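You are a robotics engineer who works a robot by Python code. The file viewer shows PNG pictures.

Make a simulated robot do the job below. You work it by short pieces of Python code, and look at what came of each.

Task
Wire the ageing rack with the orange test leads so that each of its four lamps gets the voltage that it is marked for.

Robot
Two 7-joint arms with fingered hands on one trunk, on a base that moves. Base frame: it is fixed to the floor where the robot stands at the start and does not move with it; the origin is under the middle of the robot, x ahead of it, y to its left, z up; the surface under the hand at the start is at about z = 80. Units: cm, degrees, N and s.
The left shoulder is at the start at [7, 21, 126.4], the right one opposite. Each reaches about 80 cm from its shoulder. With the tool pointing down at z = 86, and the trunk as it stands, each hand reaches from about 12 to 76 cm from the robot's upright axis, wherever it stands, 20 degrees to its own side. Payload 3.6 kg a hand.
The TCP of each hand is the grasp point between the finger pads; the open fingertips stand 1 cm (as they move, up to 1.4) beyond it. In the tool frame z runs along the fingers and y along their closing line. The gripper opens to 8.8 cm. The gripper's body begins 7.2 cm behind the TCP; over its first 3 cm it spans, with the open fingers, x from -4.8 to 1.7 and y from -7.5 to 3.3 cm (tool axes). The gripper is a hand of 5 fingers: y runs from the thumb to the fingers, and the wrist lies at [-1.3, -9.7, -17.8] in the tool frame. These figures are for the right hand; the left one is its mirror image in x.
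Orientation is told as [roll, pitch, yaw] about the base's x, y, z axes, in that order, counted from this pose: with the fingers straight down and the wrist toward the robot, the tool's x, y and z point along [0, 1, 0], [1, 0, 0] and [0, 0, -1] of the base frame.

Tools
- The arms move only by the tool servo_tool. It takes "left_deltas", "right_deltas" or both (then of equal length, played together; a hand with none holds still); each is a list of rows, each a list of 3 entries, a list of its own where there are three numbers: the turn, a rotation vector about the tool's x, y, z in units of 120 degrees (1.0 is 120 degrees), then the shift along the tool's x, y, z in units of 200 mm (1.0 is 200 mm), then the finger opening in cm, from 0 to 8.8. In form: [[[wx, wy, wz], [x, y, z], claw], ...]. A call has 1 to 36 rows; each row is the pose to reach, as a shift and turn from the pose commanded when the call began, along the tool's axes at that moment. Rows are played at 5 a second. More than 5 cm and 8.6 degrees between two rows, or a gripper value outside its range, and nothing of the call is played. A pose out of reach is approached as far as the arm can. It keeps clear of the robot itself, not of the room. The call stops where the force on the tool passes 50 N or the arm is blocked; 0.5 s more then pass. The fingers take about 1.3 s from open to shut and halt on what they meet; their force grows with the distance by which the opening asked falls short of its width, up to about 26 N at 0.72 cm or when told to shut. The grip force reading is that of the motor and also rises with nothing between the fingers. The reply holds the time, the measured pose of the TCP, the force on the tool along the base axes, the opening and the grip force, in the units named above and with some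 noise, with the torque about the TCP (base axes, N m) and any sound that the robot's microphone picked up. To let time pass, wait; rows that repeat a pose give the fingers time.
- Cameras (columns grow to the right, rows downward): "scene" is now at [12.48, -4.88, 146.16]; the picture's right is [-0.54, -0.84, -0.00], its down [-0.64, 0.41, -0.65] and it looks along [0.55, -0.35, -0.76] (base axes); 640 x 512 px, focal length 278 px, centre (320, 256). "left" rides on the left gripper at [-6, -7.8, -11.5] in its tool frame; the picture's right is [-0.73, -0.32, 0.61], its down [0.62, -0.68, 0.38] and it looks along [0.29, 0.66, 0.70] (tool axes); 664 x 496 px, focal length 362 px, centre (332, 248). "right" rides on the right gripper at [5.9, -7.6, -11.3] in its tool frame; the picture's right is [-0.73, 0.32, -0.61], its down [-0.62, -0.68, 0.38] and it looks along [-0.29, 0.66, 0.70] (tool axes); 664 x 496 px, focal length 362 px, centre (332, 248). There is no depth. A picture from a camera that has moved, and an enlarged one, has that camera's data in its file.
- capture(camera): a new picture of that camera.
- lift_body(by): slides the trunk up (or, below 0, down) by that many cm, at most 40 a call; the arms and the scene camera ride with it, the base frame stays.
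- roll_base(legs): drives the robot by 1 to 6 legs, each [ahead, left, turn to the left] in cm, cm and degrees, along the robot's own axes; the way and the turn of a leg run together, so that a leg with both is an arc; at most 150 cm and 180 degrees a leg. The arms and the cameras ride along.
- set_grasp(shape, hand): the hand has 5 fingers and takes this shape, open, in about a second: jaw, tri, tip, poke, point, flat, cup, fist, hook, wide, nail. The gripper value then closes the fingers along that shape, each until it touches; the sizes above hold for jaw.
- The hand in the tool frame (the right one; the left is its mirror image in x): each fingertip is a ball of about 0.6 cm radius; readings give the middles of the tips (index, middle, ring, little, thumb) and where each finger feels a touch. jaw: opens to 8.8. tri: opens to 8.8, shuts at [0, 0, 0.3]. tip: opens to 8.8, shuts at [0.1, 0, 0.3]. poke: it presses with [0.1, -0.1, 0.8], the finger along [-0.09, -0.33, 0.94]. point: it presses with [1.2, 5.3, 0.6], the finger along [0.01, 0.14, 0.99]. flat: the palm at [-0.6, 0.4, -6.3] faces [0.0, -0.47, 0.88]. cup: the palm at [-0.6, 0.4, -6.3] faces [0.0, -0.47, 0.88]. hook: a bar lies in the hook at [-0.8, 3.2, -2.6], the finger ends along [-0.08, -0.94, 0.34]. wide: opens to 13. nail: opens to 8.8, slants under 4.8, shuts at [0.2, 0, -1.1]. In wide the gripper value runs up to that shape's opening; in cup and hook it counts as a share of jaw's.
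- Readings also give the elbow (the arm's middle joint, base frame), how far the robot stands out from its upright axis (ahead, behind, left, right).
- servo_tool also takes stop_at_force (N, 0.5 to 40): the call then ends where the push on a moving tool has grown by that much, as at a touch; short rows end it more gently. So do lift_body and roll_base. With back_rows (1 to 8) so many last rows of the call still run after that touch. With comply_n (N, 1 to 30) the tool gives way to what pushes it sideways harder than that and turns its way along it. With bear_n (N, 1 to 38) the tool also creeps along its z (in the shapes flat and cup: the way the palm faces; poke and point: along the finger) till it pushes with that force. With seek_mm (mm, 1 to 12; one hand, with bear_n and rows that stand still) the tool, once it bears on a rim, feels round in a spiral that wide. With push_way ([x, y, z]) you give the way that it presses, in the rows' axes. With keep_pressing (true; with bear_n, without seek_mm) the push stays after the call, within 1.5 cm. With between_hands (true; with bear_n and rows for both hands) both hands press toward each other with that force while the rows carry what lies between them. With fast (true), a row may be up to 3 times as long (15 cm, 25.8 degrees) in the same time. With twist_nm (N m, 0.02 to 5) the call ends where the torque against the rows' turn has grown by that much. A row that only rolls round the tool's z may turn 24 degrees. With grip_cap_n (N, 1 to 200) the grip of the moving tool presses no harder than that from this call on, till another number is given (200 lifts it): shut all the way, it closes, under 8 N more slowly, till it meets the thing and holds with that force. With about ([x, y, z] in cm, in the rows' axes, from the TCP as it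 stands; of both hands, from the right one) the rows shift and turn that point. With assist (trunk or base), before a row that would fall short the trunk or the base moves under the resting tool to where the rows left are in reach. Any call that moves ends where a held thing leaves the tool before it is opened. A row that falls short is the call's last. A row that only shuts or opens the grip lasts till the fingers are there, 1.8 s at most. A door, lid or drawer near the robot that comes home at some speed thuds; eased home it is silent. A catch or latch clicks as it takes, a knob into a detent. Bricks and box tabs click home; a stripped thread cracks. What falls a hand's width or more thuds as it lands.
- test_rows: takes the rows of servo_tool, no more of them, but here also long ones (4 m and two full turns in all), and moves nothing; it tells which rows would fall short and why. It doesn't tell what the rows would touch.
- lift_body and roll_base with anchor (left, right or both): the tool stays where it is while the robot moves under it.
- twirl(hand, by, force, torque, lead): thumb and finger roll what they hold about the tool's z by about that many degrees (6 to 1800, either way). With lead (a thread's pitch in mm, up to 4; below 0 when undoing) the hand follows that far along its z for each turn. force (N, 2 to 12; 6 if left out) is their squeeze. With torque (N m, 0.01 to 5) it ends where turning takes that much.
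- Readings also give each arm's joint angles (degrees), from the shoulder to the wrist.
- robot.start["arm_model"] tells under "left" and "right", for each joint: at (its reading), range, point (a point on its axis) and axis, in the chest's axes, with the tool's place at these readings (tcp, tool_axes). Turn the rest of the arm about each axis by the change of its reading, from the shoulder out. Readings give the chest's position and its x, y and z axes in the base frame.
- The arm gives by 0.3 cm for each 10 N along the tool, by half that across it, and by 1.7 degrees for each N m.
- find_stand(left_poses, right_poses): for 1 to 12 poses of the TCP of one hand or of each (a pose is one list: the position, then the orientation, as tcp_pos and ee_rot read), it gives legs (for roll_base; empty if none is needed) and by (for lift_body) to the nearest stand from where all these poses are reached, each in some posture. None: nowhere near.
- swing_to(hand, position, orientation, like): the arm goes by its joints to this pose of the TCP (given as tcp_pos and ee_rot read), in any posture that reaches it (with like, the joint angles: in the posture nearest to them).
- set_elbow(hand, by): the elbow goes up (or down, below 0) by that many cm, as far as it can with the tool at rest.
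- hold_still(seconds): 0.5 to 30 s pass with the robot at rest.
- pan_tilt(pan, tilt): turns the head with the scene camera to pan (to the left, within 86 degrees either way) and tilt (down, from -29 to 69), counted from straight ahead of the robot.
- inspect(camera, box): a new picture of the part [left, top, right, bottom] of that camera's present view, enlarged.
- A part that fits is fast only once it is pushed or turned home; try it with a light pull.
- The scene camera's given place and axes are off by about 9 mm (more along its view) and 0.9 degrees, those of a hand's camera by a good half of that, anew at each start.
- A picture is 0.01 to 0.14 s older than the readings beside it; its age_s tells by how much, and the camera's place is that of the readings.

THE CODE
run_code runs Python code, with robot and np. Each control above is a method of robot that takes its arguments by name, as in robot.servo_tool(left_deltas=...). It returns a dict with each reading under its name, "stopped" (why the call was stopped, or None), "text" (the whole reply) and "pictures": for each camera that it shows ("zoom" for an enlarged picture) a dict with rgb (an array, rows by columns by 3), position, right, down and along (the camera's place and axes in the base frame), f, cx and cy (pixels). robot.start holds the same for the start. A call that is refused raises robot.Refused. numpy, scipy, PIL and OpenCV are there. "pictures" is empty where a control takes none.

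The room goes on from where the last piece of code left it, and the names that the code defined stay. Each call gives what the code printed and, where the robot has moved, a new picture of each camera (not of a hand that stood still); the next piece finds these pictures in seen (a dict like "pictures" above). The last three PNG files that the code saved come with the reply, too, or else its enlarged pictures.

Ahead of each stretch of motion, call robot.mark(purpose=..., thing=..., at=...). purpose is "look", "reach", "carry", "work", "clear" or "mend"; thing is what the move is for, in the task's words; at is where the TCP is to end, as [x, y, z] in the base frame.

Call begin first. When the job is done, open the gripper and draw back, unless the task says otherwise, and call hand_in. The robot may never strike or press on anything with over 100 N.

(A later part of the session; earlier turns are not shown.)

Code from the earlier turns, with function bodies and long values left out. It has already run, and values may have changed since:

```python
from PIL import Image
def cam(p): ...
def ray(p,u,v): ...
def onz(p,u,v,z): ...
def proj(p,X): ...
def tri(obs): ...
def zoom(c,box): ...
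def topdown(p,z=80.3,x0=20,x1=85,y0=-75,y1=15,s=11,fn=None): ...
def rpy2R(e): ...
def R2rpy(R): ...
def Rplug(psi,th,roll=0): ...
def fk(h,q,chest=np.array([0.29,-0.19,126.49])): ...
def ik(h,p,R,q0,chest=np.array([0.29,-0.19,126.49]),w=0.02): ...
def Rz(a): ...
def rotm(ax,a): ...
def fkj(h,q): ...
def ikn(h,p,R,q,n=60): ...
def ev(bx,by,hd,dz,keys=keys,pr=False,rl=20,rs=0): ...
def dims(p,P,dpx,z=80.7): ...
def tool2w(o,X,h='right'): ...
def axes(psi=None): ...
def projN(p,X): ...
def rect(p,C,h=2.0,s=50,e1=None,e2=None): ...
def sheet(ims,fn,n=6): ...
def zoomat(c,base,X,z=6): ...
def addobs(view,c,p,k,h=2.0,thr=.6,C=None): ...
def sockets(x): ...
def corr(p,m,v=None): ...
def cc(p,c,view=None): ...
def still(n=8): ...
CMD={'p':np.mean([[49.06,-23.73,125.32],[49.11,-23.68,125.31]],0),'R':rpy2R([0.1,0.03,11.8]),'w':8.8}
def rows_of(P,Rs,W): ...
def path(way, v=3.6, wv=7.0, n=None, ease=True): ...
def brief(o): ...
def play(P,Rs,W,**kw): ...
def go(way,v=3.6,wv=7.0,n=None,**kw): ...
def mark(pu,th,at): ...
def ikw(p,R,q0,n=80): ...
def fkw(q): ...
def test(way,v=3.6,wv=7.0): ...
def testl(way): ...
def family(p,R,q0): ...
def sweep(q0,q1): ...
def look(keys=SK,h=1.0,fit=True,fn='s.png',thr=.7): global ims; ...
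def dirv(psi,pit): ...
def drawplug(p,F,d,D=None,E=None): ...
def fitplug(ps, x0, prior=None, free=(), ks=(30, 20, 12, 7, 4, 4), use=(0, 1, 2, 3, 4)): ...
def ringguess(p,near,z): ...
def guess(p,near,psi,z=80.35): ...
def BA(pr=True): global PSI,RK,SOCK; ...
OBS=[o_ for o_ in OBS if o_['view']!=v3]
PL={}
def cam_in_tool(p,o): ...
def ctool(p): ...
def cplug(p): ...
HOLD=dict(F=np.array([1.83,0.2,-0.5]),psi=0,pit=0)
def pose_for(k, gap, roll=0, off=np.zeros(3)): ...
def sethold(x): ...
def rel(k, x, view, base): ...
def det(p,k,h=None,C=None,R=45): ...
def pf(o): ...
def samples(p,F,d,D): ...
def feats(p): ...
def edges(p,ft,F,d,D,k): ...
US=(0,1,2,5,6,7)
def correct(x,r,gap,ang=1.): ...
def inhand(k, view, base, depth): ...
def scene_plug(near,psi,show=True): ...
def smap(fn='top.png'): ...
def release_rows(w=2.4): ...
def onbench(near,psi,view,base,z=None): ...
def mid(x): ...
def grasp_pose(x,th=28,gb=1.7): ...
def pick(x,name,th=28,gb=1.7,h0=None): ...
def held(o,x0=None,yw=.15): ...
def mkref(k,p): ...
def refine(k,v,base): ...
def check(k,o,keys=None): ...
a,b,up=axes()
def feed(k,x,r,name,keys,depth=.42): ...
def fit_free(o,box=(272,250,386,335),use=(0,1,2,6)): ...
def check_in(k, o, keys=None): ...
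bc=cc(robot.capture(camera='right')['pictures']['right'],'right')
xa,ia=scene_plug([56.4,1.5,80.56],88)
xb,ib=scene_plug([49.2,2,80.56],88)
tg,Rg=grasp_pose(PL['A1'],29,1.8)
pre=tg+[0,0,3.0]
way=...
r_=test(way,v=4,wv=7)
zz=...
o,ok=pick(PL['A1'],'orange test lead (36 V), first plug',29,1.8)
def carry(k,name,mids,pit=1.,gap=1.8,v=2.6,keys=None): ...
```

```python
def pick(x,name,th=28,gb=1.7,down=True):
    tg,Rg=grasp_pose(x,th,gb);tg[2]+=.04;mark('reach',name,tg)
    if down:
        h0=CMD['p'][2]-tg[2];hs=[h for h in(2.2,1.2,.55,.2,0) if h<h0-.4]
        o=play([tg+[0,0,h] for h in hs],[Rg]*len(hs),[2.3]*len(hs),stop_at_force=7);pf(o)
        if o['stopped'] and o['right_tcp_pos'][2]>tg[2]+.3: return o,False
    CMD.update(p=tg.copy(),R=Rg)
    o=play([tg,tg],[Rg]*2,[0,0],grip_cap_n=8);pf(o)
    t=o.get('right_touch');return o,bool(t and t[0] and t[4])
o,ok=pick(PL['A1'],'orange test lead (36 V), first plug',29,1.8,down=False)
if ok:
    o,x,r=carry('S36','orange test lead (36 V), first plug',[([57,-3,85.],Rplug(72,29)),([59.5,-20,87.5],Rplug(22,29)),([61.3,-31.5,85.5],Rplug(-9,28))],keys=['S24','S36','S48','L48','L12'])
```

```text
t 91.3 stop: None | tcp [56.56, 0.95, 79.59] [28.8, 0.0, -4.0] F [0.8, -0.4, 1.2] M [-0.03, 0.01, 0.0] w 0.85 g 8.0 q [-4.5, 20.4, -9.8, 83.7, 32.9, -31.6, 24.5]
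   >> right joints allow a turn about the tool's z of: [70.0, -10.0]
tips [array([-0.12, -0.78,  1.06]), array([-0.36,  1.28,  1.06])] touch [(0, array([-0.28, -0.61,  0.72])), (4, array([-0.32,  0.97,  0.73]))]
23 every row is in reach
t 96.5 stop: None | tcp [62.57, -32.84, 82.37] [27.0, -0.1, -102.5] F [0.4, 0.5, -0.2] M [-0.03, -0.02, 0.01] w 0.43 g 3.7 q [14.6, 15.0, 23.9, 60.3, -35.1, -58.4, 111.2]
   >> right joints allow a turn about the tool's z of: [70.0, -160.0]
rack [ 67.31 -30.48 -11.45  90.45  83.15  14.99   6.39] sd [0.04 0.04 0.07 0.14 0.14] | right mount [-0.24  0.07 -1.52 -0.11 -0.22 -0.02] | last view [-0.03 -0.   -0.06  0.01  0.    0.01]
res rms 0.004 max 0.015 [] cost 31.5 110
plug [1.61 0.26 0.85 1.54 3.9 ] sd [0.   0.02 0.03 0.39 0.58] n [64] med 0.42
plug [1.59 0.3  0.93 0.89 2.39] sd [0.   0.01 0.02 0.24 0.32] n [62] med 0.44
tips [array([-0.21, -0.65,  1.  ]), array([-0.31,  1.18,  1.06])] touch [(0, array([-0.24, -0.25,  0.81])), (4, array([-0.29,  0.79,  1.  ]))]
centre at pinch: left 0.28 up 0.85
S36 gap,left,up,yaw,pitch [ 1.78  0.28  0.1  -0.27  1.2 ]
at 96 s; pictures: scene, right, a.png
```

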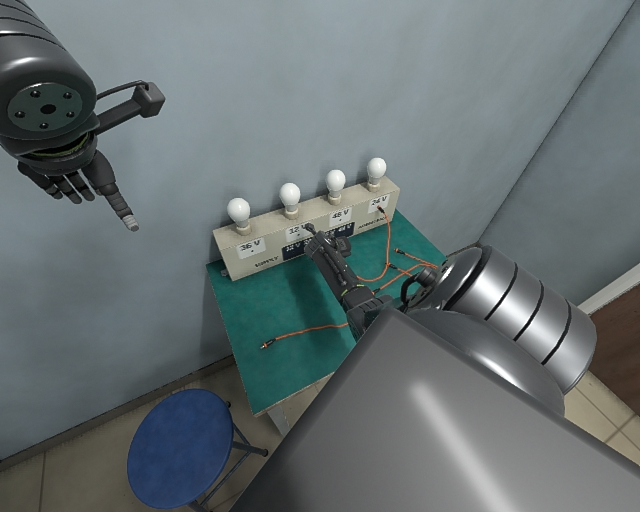

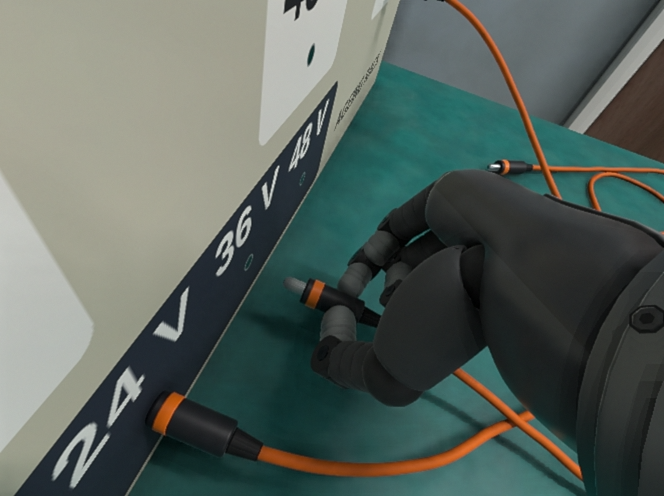

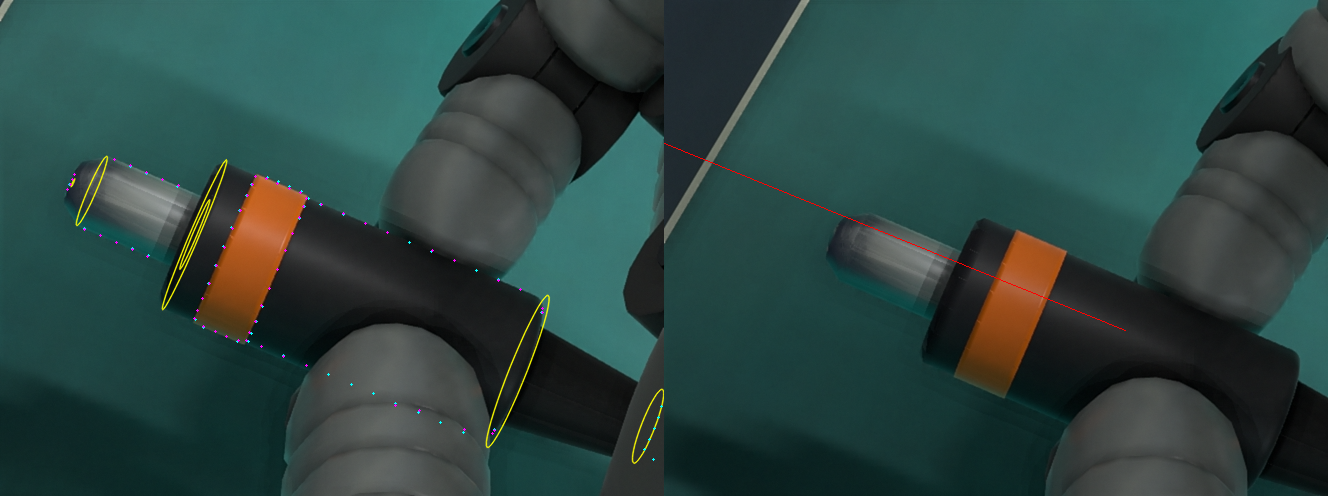

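```python
p1,R1=correct(x,r,.25,.8)
o=go([(p1,R1,0)],v=.8,grip_cap_n=8)
x,r=check('S36',o,['S36','S48','L48'])
```

```text
t 97.9 stop: None | tcp [63.84, -33.53, 82.18] [25.7, 0.0, -102.5] F [0.0, 0.8, -0.2] M [0.0, -0.02, 0.03] w 0.43 g 3.1 q [19.0, 16.9, 23.4, 53.5, -35.5, -57.2, 111.2]
   >> right joints allow a turn about the tool's z of: [50.0, -140.0]
rack [ 67.31 -30.48 -11.45  90.45  83.16  14.99   6.39] sd [0.04 0.04 0.07 0.14 0.14] | right mount [-0.24  0.07 -1.52 -0.11 -0.22 -0.01] | last view [ 0.03  0.05 -0.04  0.04 -0.    0.01]
res rms 0.004 max 0.016 [] cost 32.1 112
plug [1.62 0.24 0.81 1.32 3.62] sd [0.01 0.03 0.04 0.41 0.61] n [63] med 0.38
plug [1.6  0.32 0.94 1.03 2.68] sd [0.   0.02 0.04 0.29 0.43] n [62] med 0.49
tips [array([-0.21, -0.65,  1.  ]), array([-0.31,  1.18,  1.06])] touch [(0, array([-0.2 , -0.24,  0.95])), (4, array([-0.27,  0.87,  0.92]))]
centre at pinch: left 0.29 up 0.86
S36 gap,left,up,yaw,pitch [ 0.24 -0.14 -0.05 -0.05  0.22]
at 98 s; pictures: scene, right, a.png
```

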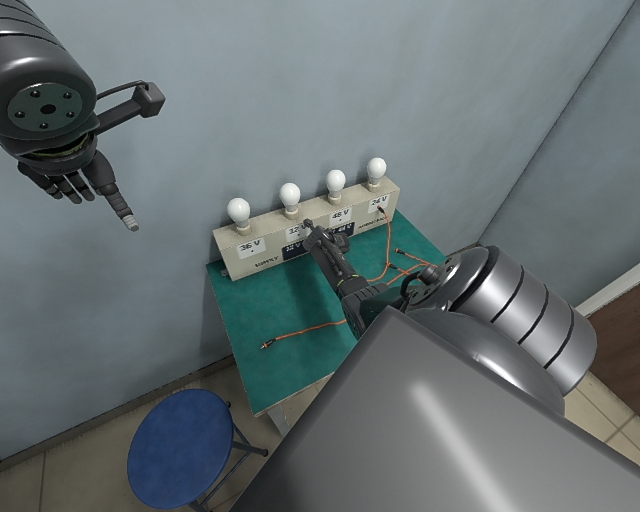

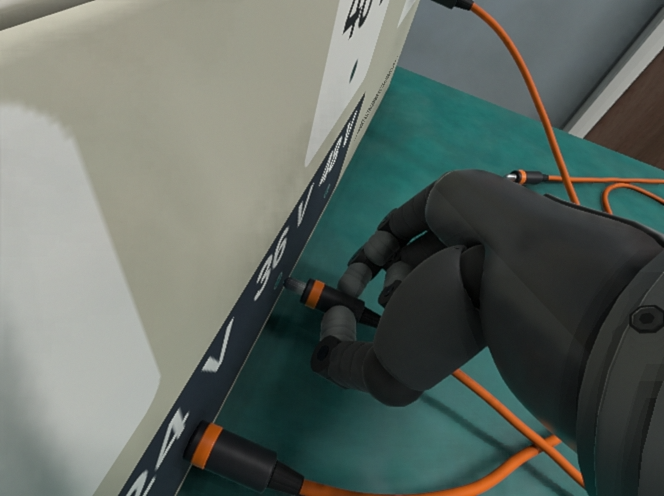

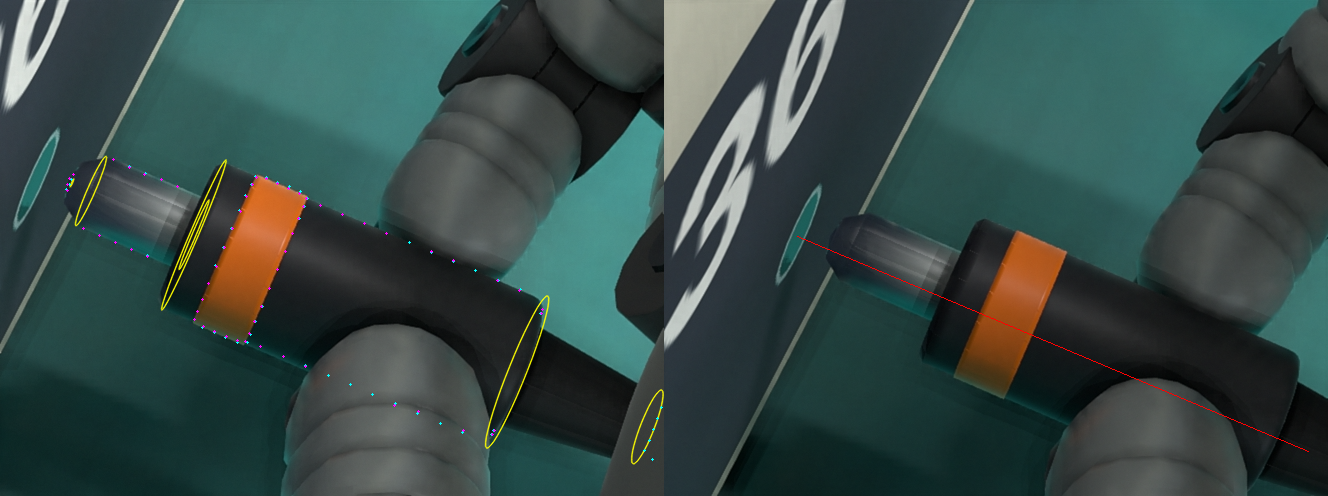

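```python
def feed(k,x,r,name,depth=.5):
    r=r.copy();r[1:3]*=.85
    p1,R1=correct(x,r,-depth,.5);a,b,up=axes()
    mark('work',name,p1+.6*a)
    ds=[d for d in(depth+.14,depth,depth-.16,depth-.33,0) if d<r[0]+depth-.03]
    o=play([p1-d*a for d in ds],[R1]*len(ds),[0]*len(ds),grip_cap_n=7.5,stop_at_force=7)
    x,im,z=fit_free(o);pf(o);Image.fromarray(im).save('a.png');return o,x
xb4=x.copy()
o,x=feed('S36',x,r,'orange test lead (36 V), first plug into the 36 V supply socket')
```

```text
t 99.5 stop: None | tcp [64.45, -33.69, 82.27] [25.7, 0.0, -102.6] F [-1.8, 0.3, -0.2] M [0.02, 0.0, 0.03] w 0.51 g 7.5 q [20.7, 17.3, 23.0, 51.1, -36.1, -56.7, 111.8]
   >> right joints allow a turn about the tool's z of: [40.0, -140.0]
plug [1.46 0.28 0.78 2.71 8.  ] sd [0.01 0.04 0.06 0.43 0.58] n [57] med 0.28
plug [1.43 0.34 0.87 1.63 5.72] sd [0.   0.05 0.08 0.49 0.74] n [55] med 0.49
tips [array([-0.21, -0.65,  1.  ]), array([-0.37,  1.15,  1.02])] touch [(0, array([-0.22, -0.28,  0.5 ])), (4, array([-0.18,  0.8 ,  0.76]))]
at 99 s; pictures: scene, right, a.png
```

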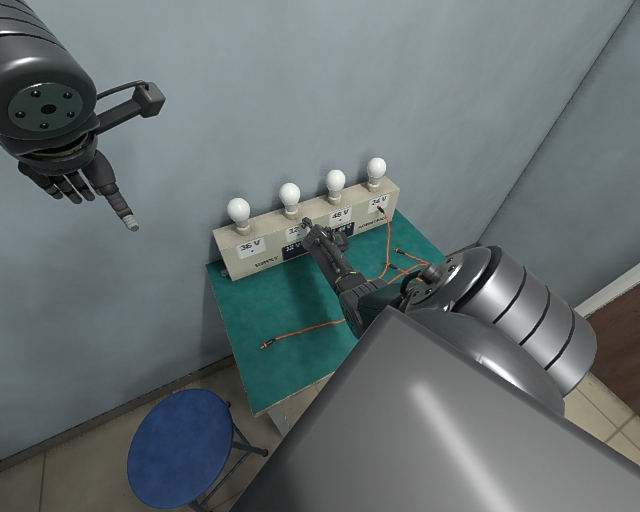

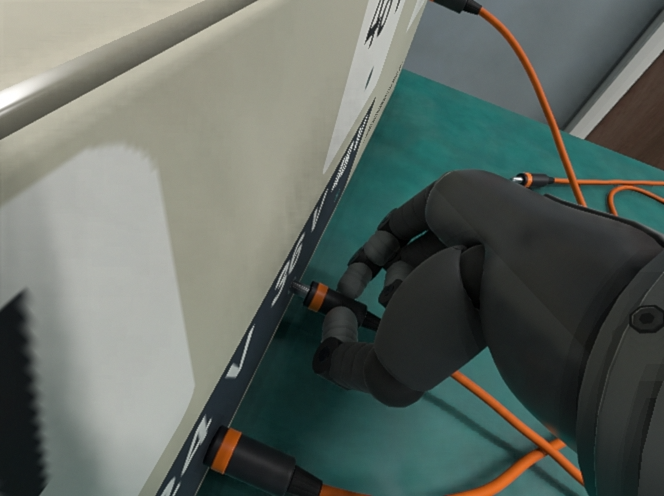

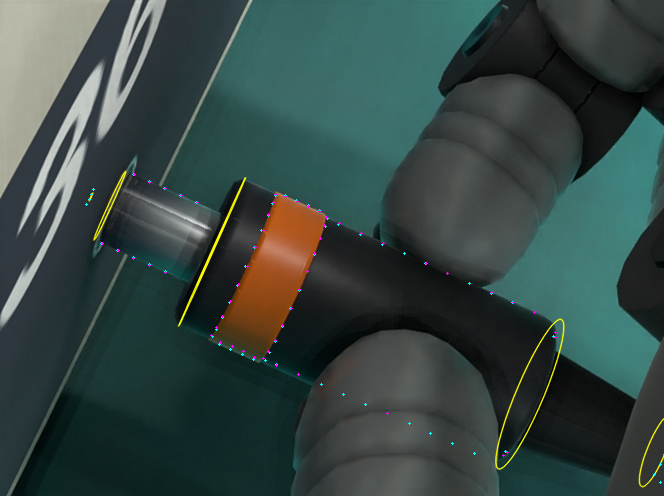

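```python
p0=CMD['p'].copy();R0_=CMD['R'];Rg=Rplug(-12.5,30)
tg=p0-2.0*a;tg[2]=79.52
mark('mend','orange test lead (36 V), first plug',tg)
P=[p0-.4*a,p0-1.1*a,p0-1.8*a-.5*up,tg+[0,0,1.3],tg+[0,0,.65],tg+[0,0,.35]]
o=play(P,[R0_,R0_,Rplug(-12.5,27),Rplug(-12.5,29),Rg,Rg],[0]*6,grip_cap_n=7.5);pf(o)
o=play([tg+[0,0,.3],tg+[0,0,.1],tg-[0,0,.03]],[Rg]*3,[1.9]*3);pf(o)
z=zoom('right',[272,240,400,336]);p=cplug(z)
x,im=fitplug([p],guess(p,[1.,0,.9],0,z=.95),prior=lambda y:[(y[2]-1.0+.0)/.03,(y[4]+2)/.5],use=US);Image.fromarray(im[0]).save('a.png')
```

```text
t 101.1 stop: None | tcp [62.73, -33.23, 79.95] [29.7, -0.2, -102.1] F [0.5, 0.2, -0.2] M [0.02, 0.0, -0.02] w 0.54 g 3.5 q [15.7, 15.7, 23.4, 52.7, -38.7, -51.1, 117.9]
   >> right joints allow a turn about the tool's z of: [60.0, -70.0]
tips [array([-0.21, -0.65,  1.  ]), array([-0.47,  1.32,  1.11])] touch [(0, array([-0.21, -0.23,  0.74])), (4, array([-0.2 ,  0.82,  0.83]))]
t 103.0 stop: None | tcp [62.73, -33.2, 79.67] [29.7, -0.2, -102.1] F [1.0, -0.1, 2.6] M [0.03, 0.02, 0.0] w 1.94 g 0.0 q [16.1, 15.8, 23.2, 51.3, -39.3, -50.4, 118.8]
   >> right joints allow a turn about the tool's z of: [50.0, -70.0]
tips [array([-0.3 , -1.57,  0.95]), array([-0.4 ,  1.53,  1.17])] touch [(0, array([-0.4 , -1.2 ,  0.42])), (4, array([-0.37,  1.82,  0.32]))]
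plug [ 1.54  0.09  0.82 -5.2  -1.96] sd [0.   0.02 0.03 0.24 0.3 ] n [64] med 0.36
at 103 s; pictures: scene, right, a.png
```

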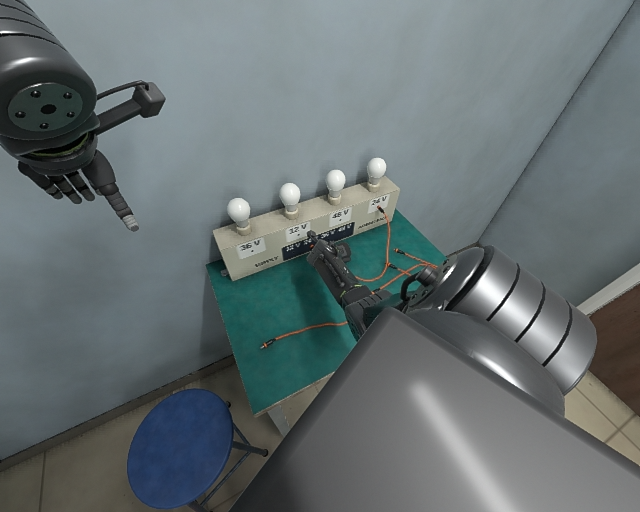

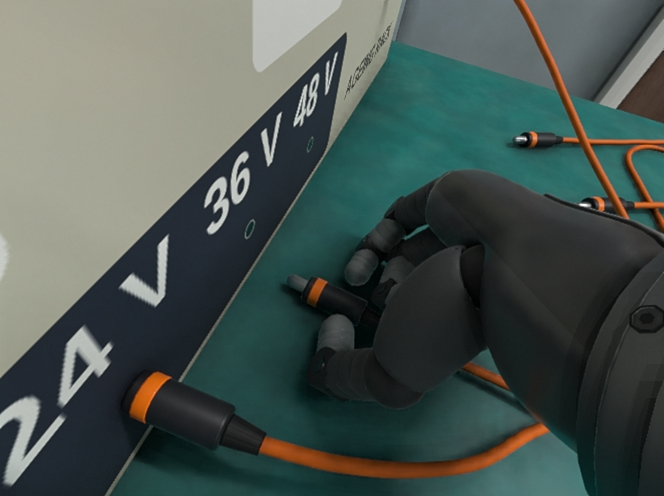

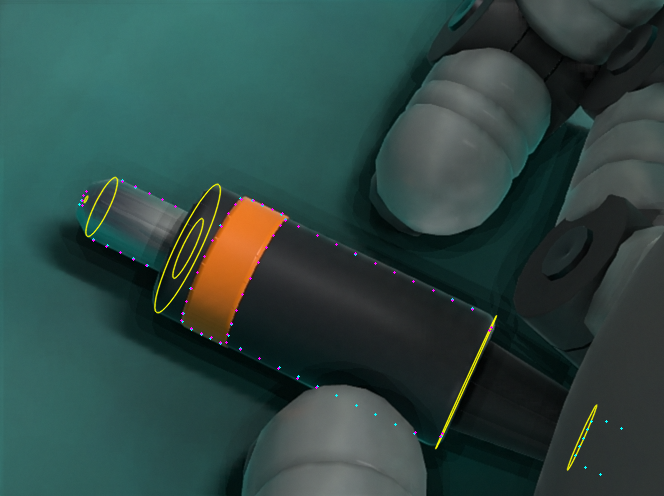

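```python
tg=CMD['p']-[0,0,.07];Rg=Rplug(-15,30)
o=play([tg,tg],[Rg]*2,[0,0],grip_cap_n=10);pf(o)
x,im,z=held(o)
HOLD.update(F=x[:3]+[0,.03,0],psi=1.,pit=0.)
p1,R1=pose_for('S36',.7)
mark('carry','orange test lead (36 V), first plug',p1)
P,Rs,W=path([(tg+[0,0,1.2]+.1*a,Rg,0),(p1,R1,0)],v=.9)
o=play([tg+[0,0,.2]]+list(P),[Rg]+list(Rs),[0]*(len(P)+1),grip_cap_n=10)
x,r=check('S36',o,['S36','S48','L48'])
```

```text
t 104.1 stop: None | tcp [62.73, -33.06, 79.64] [30.0, -0.2, -104.8] F [0.0, 0.4, 1.4] M [0.0, 0.03, -0.01] w 0.82 g 8.8 q [17.5, 15.4, 23.3, 49.6, -41.5, -51.7, 122.0]
   >> right joints allow a turn about the tool's z of: [50.0, -90.0]
tips [array([-0.24, -0.68,  1.11]), array([-0.38,  1.2 ,  1.1 ])] touch [(0, array([-0.31, -0.39,  1.09])), (4, array([-0.37,  0.88,  0.89]))]
plug [ 1.53  0.12  0.92 -2.61 -2.05] sd [0.01 0.02 0.03 0.42 0.61] n [59] med 0.36
plug [ 1.53  0.11  0.91 -2.69 -2.09] sd [0.   0.01 0.02 0.23 0.29] n [54] med 0.33
tips [array([-0.24, -0.68,  1.11]), array([-0.38,  1.2 ,  1.1 ])] touch [(0, array([-0.31, -0.39,  1.09])), (4, array([-0.37,  0.88,  0.89]))]
centre at pinch: left 0.2 up 0.98
t 105.9 stop: None | tcp [63.61, -32.99, 82.34] [27.9, -0.3, -102.1] F [0.3, 0.1, -0.3] M [0.0, 0.0, -0.02] w 0.65 g 4.4 q [16.8, 15.5, 24.0, 57.0, -36.4, -56.3, 112.1]
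   >> right joints allow a turn about the tool's z of: [60.0, -150.0]
rack [ 67.31 -30.48 -11.45  90.45  83.16  14.99   6.39] sd [0.04 0.04 0.07 0.13 0.14] | right mount [-0.24  0.07 -1.52 -0.11 -0.22 -0.01] | last view [ 0.03 -0.01 -0.05 -0.01  0.01  0.03]
res rms 0.004 max 0.016 [] cost 32.7 115
plug [ 1.52  0.23  0.92 -0.26 -1.16] sd [0.01 0.03 0.04 0.43 0.64] n [59] med 0.35
plug [ 1.52  0.26  0.95 -0.12 -1.11] sd [0.   0.02 0.03 0.28 0.35] n [56] med 0.41
tips [array([-0.24, -0.68,  1.11]), array([-0.4 ,  1.31,  1.12])] touch [(0, array([-0.21, -0.28,  0.97])), (4, array([-0.42,  0.74,  1.05]))]
centre at pinch: left 0.26 up 0.99
S36 gap,left,up,yaw,pitch [ 0.72  0.32  0.14 -0.83 -1.39]
at 106 s; pictures: scene, right, a.png
```

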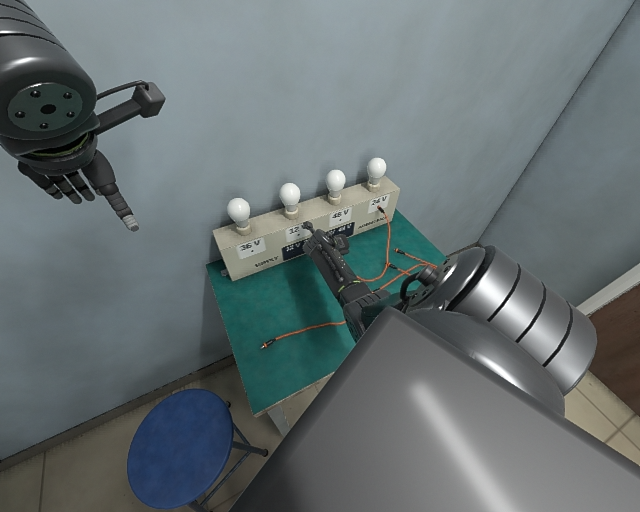

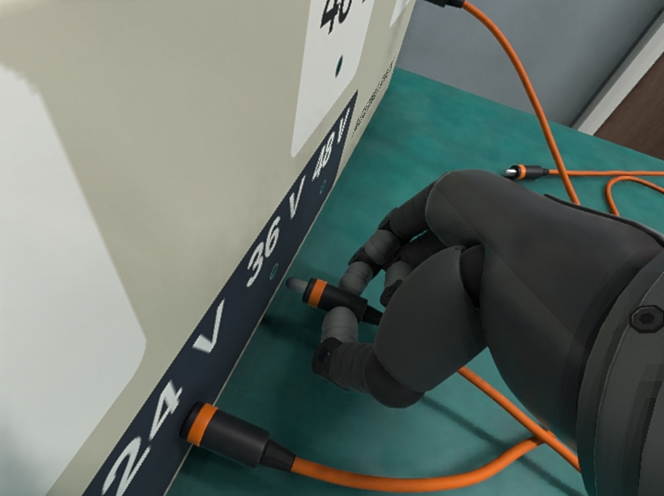

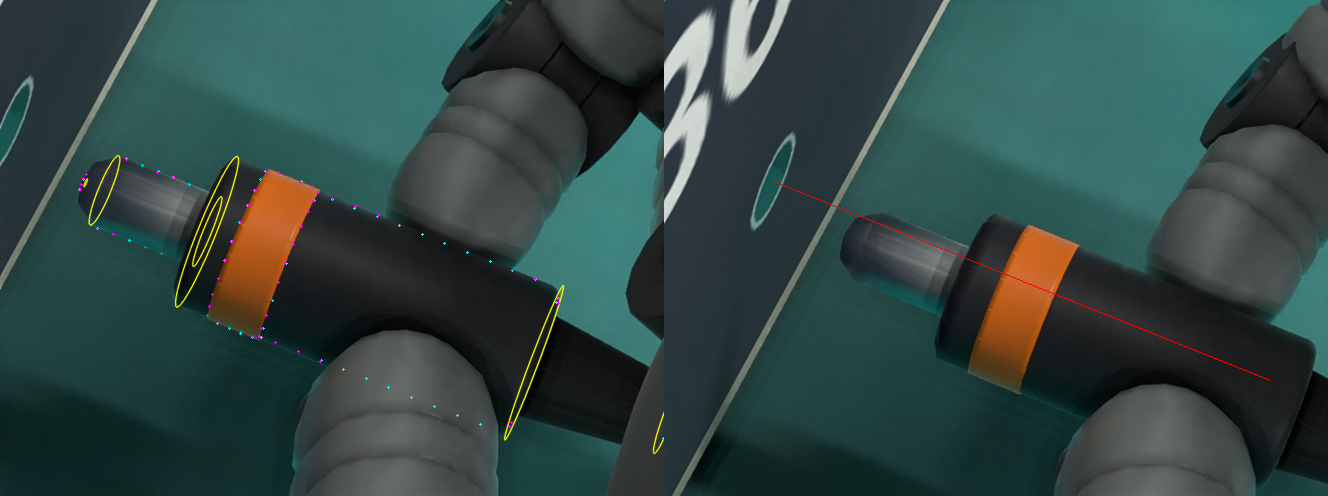

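```python
r[1:3]*=.85
p1,R1=correct(x,r,.2,.7)
o=play([(CMD['p']+p1)/2,p1],[R1]*2,[0,0],grip_cap_n=10)
x,r=check('S36',o,['S36','S48','L48'])
```

```text
t 106.7 stop: None | tcp [64.15, -33.4, 82.07] [29.0, -0.1, -101.5] F [0.3, -0.2, -0.5] M [-0.02, 0.01, 0.0] w 0.65 g 4.1 q [17.4, 16.2, 23.8, 54.8, -36.7, -53.9, 113.2]
   >> right joints allow a turn about the tool's z of: [50.0, -140.0]
rack [ 67.3  -30.48 -11.46  90.45  83.16  14.99   6.39] sd [0.04 0.04 0.06 0.13 0.14] | right mount [-0.24  0.07 -1.52 -0.11 -0.22 -0.01] | last view [ 0.1   0.02  0.03  0.   -0.04  0.03]
res rms 0.004 max 0.016 [] cost 33.9 118
plug [ 1.53  0.22  0.9  -0.36 -1.36] sd [0.01 0.03 0.05 0.43 0.64] n [59] med 0.46
plug [ 1.52  0.22  0.9  -0.43 -1.7 ] sd [0.   0.02 0.03 0.27 0.32] n [56] med 0.4
tips [array([-0.24, -0.68,  1.11]), array([-0.4 ,  1.31,  1.12])] touch [(0, array([-0.19, -0.35,  1.04])), (4, array([-0.46,  0.8 ,  1.04]))]
centre at pinch: left 0.23 up 0.95
S36 gap,left,up,yaw,pitch [ 0.21 -0.05 -0.12 -0.65 -0.96]
at 107 s; pictures: scene, right, a.png
```

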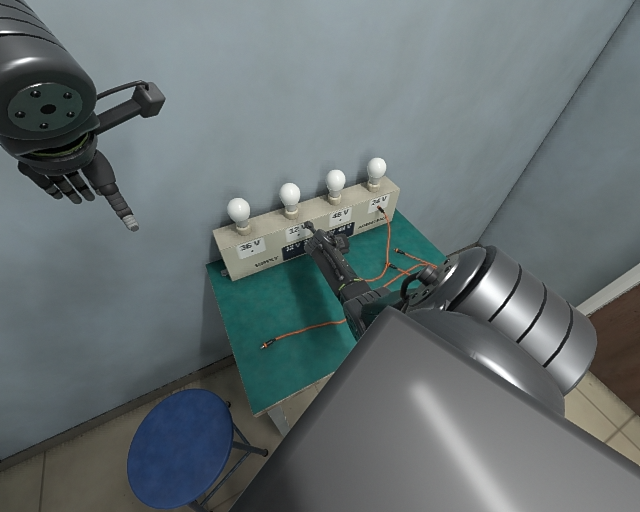

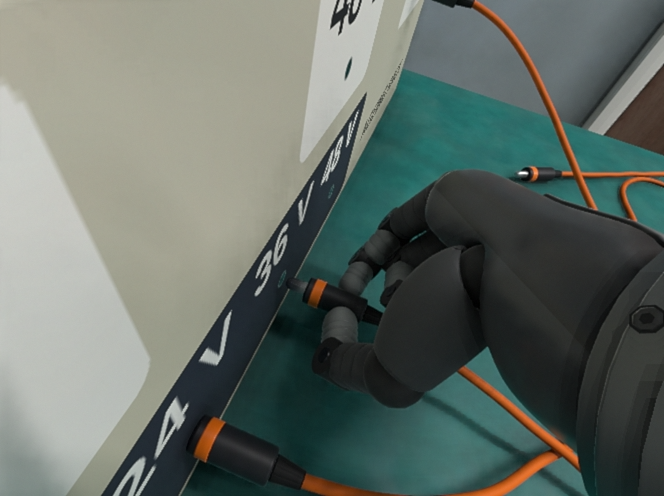

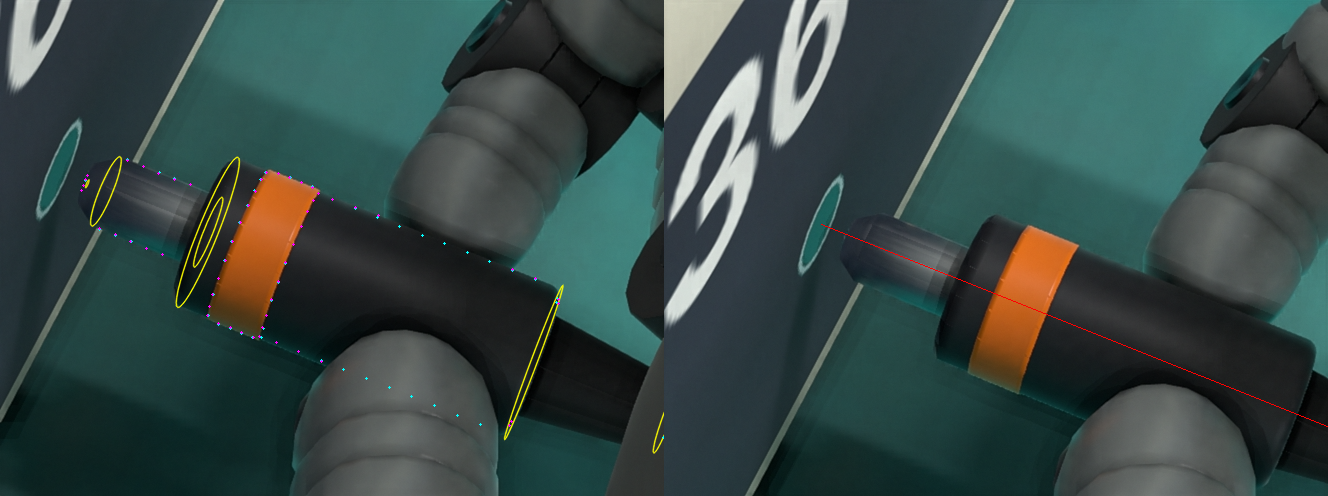

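```python
def feed(k,x,r,name,depth=.55,cap=9):
    r=r.copy();r[1:3]*=.75
    p1,R1=correct(x,r,-depth,.5);a,b,up=axes()
    mark('work',name,p1+.6*a)
    ds=[d for d in(depth+.12,depth-.03,depth-.2,depth-.38,0) if d<r[0]+depth-.03]
    o=play([p1-d*a for d in ds],[R1]*len(ds),[0]*len(ds),grip_cap_n=cap,stop_at_force=8)
    x2,im,z=fit_free(o);pf(o);Image.fromarray(im).save('b.png')
    h=x2[2]-(x2[0]+.3)*np.tan(np.radians(x2[4]));slip=x[0]-x2[0];print('slip',round(slip,2),'height',round(h,2),'turned',x2[3:5]-x[3:5])
    return o,x2,bool(slip<.3 and h>.78 and np.abs(x2[3:5]-x[3:5]).max()<7.5)
def home(k,adv=1.15):
    a,b,up=axes();p0=CMD['p'].copy();R1=CMD['R'];ds=np.linspace(0,adv,7)[1:]
    o=play([p0+d*a for d in ds],[R1]*len(ds),[0]*len(ds),grip_cap_n=22,stop_at_force=22)
    x2,im,z=fit_free(o);pf(o);Image.fromarray(im).save('a.png');F=np.array(o['right_force']);print('force along, left, up',F@a,F@b,F[2])
    return o,x2
o,x2,ok=feed('S36',x,r,'orange test lead (36 V), first plug into the 36 V supply socket')
if ok: o,x2=home('S36')
```

```text
t 108.3 stop: None | tcp [64.74, -33.66, 82.09] [29.4, -0.5, -101.6] F [-2.9, 0.6, -0.3] M [0.01, -0.04, -0.02] w 0.62 g 8.9 q [19.1, 16.7, 23.4, 52.1, -37.8, -52.9, 114.4]
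   >> right joints allow a turn about the tool's z of: [50.0, -130.0]
plug [1.38 0.25 0.93 2.69 1.59] sd [0.01 0.04 0.06 0.48 0.62] n [55] med 0.37
plug [ 1.36  0.26  0.94  2.08 -0.03] sd [0.   0.04 0.06 0.39 0.71] n [54] med 0.4
tips [array([-0.24, -0.68,  1.11]), array([-0.43,  1.19,  1.13])] touch [(0, array([-0.22, -0.41,  1.04])), (4, array([-0.43,  0.86,  1.09]))]
slip 0.16 height 0.95 turned [2.51 1.67]
t 110.0 stop: None | tcp [65.35, -33.75, 82.25] [29.2, -0.3, -101.5] F [-17.0, 4.3, -1.5] M [-0.03, -0.15, -0.03] w 0.46 g 21.6 q [21.7, 17.7, 22.9, 47.6, -38.5, -51.5, 115.3]
   >> right joints allow a turn about the tool's z of: [40.0, -120.0]
plug [1.   0.15 0.81 5.2  2.14] sd [0.01 0.05 0.08 0.42 0.57] n [52] med 0.17
plug [0.97 0.29 0.99 4.41 0.24] sd [0.   0.04 0.06 0.44 0.61] n [48] med 0.48
tips [array([-0.23, -0.76,  1.  ]), array([-0.77,  1.1 ,  1.05])] touch [(0, array([-0.14, -0.41,  0.94])), (4, array([-0.46,  0.72,  0.85]))]
force along, left, up -17.515433116600107 0.8364225833322434 -1.5
at 110 s; pictures: scene, right, b.png, a.png
```

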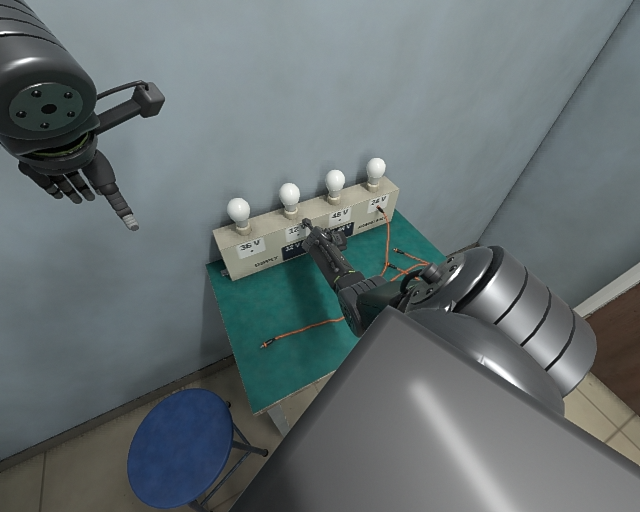

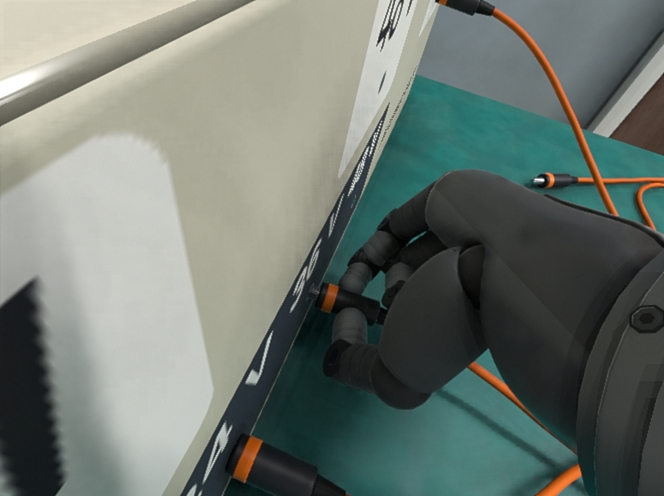

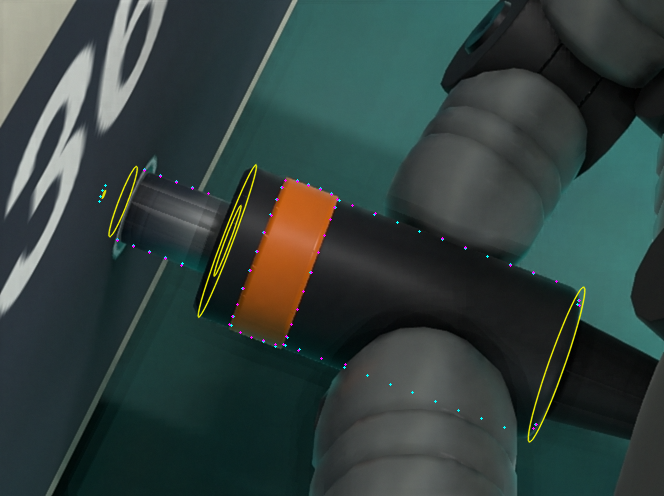

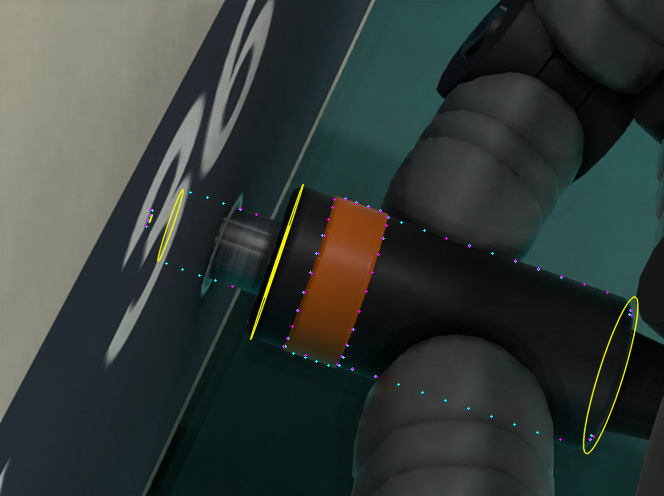

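```python
def nudge(left,upp,adv,cap=24):
    a,b,up=axes();p0=CMD['p'].copy();R1=CMD['R'];p1=p0+left*b+upp*up
    o=play([p1,p1+adv/3*a,p1+adv*2/3*a,p1+adv*a],[R1]*4,[0]*4,grip_cap_n=cap,stop_at_force=10)
    x2,im,z=fit_free(o);pf(o);Image.fromarray(im).save('a.png');F=np.array(o['right_force']);print('force along, left, up',F@a,F@b,F[2])
    return o,x2
o,x2=nudge(.17,.03,.25)
```

```text
t 111.1 stop: None | tcp [65.74, -33.55, 82.21] [29.1, -0.2, -101.6] F [-14.4, 0.1, 0.0] M [0.01, -0.15, -0.1] w 0.44 g 23.3 q [22.5, 17.7, 22.7, 46.7, -38.9, -51.5, 115.6]
   >> right joints allow a turn about the tool's z of: [30.0, -120.0]
   >> heard: snap
plug [1.   0.2  0.96 3.05 1.91] sd [0.01 0.04 0.06 0.49 0.65] n [46] med 0.44
plug [0.99 0.22 0.99 2.43 0.13] sd [0.   0.04 0.06 0.43 0.61] n [41] med 0.46
tips [array([-0.23, -0.76,  1.  ]), array([-0.7 ,  1.09,  1.16])] touch [(0, array([-0.22, -0.37,  0.96])), (4, array([-0.51,  0.65,  1.  ]))]
force along, left, up -14.13274913379984 -2.763223103746764 0.0
at 111 s; pictures: scene, right, a.png
```

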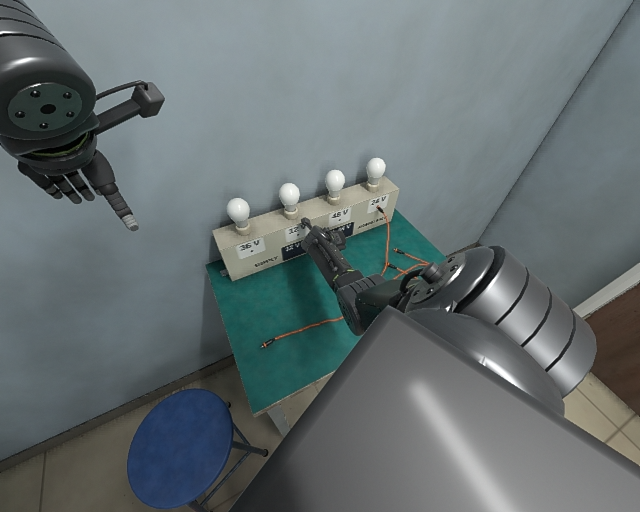

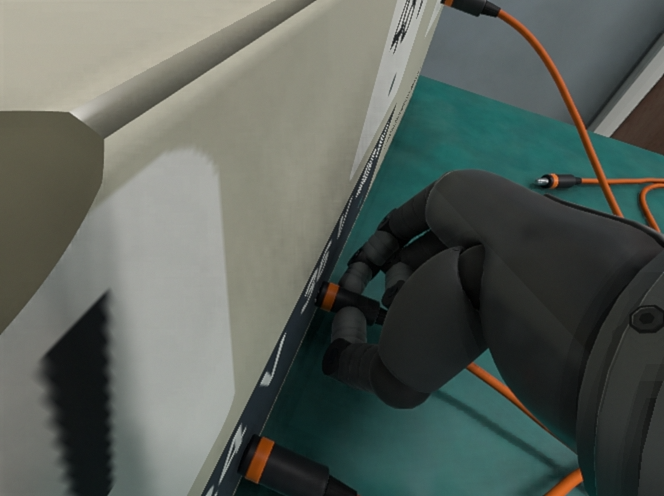

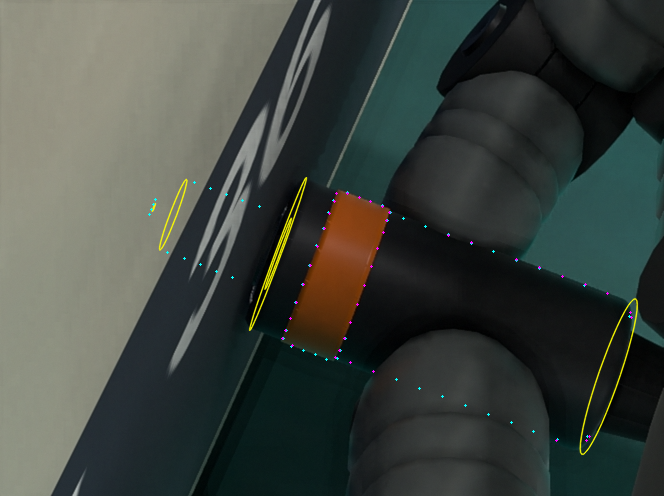

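```python
bs=cc(robot.capture(camera='scene')['pictures']['scene'],'scene');near=onz(bs,268,342,80.6)
x,ia=scene_plug(near,85);PL['A2']=x
o=release_rows()
tg,Rg=grasp_pose(PL['A2'],31,1.85);pre=tg+[0,0,3.0]
way=[(CMD['p']-2.2*a+3*up,CMD['R'],2.4),(np.array([57,-21,88.]),Rplug(25,30),2.4),(tg+[1,-3,6.],Rplug(x[3]-8,31),2.4),(pre,Rg,2.4)]
r_=test(way,v=4,wv=7)
if 'every row' in r_['text']:
    mark('reach','orange test lead (36 V), second plug',tg)
    o=go(way,v=4,wv=7)
    v,base=look(['L36','L12','S12'],thr=.75,fn=None)
    x,im=onbench(mid(PL['A2']),PL['A2'][3],v,base);PL['A2']=x
    sheet([im,ia],'a.png');smap()
```

```text
plug [49.18  3.03 80.56 85.13  0.49] sd [0.02 0.01 0.   0.77 0.3 ] n [72] med 0.15
t 113.0 stop: None | tcp [65.81, -33.45, 83.16] [29.2, -0.3, -101.2] F [-0.5, 0.6, -0.5] M [0.03, -0.01, 0.03] w 2.43 g 0.0 q [20.5, 16.9, 23.4, 52.3, -37.2, -53.9, 112.7]
   >> right joints allow a turn about the tool's z of: [50.0, -140.0]
19 rows: every row is in reach
t 117.1 stop: None | tcp [49.16, 1.57, 82.61] [30.4, 0.0, -4.8] F [-0.5, 0.2, 0.1] M [0.03, 0.01, 0.03] w 2.42 g 0.2 q [-16.6, 32.9, -19.1, 102.4, 15.1, -29.0, 56.7]
   >> right joints allow a turn about the tool's z of: [60.0, -310.0]
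rack [ 67.3  -30.46 -11.47  90.5   83.21  14.99   6.39] sd [0.04 0.04 0.06 0.13 0.14] | right mount [-0.23  0.06 -1.58 -0.11 -0.21  0.  ] | last view [-0.03 -0.1  -0.04 -0.    0.04 -0.09]
res rms 0.004 max 0.017 [] cost 36.2 119
plug [49.15  3.05 80.56 85.67  0.24] sd [0.   0.   0.01 0.28 0.38] n [63] med 0.15
at 117 s; pictures: scene, right, a.png, top.png
```

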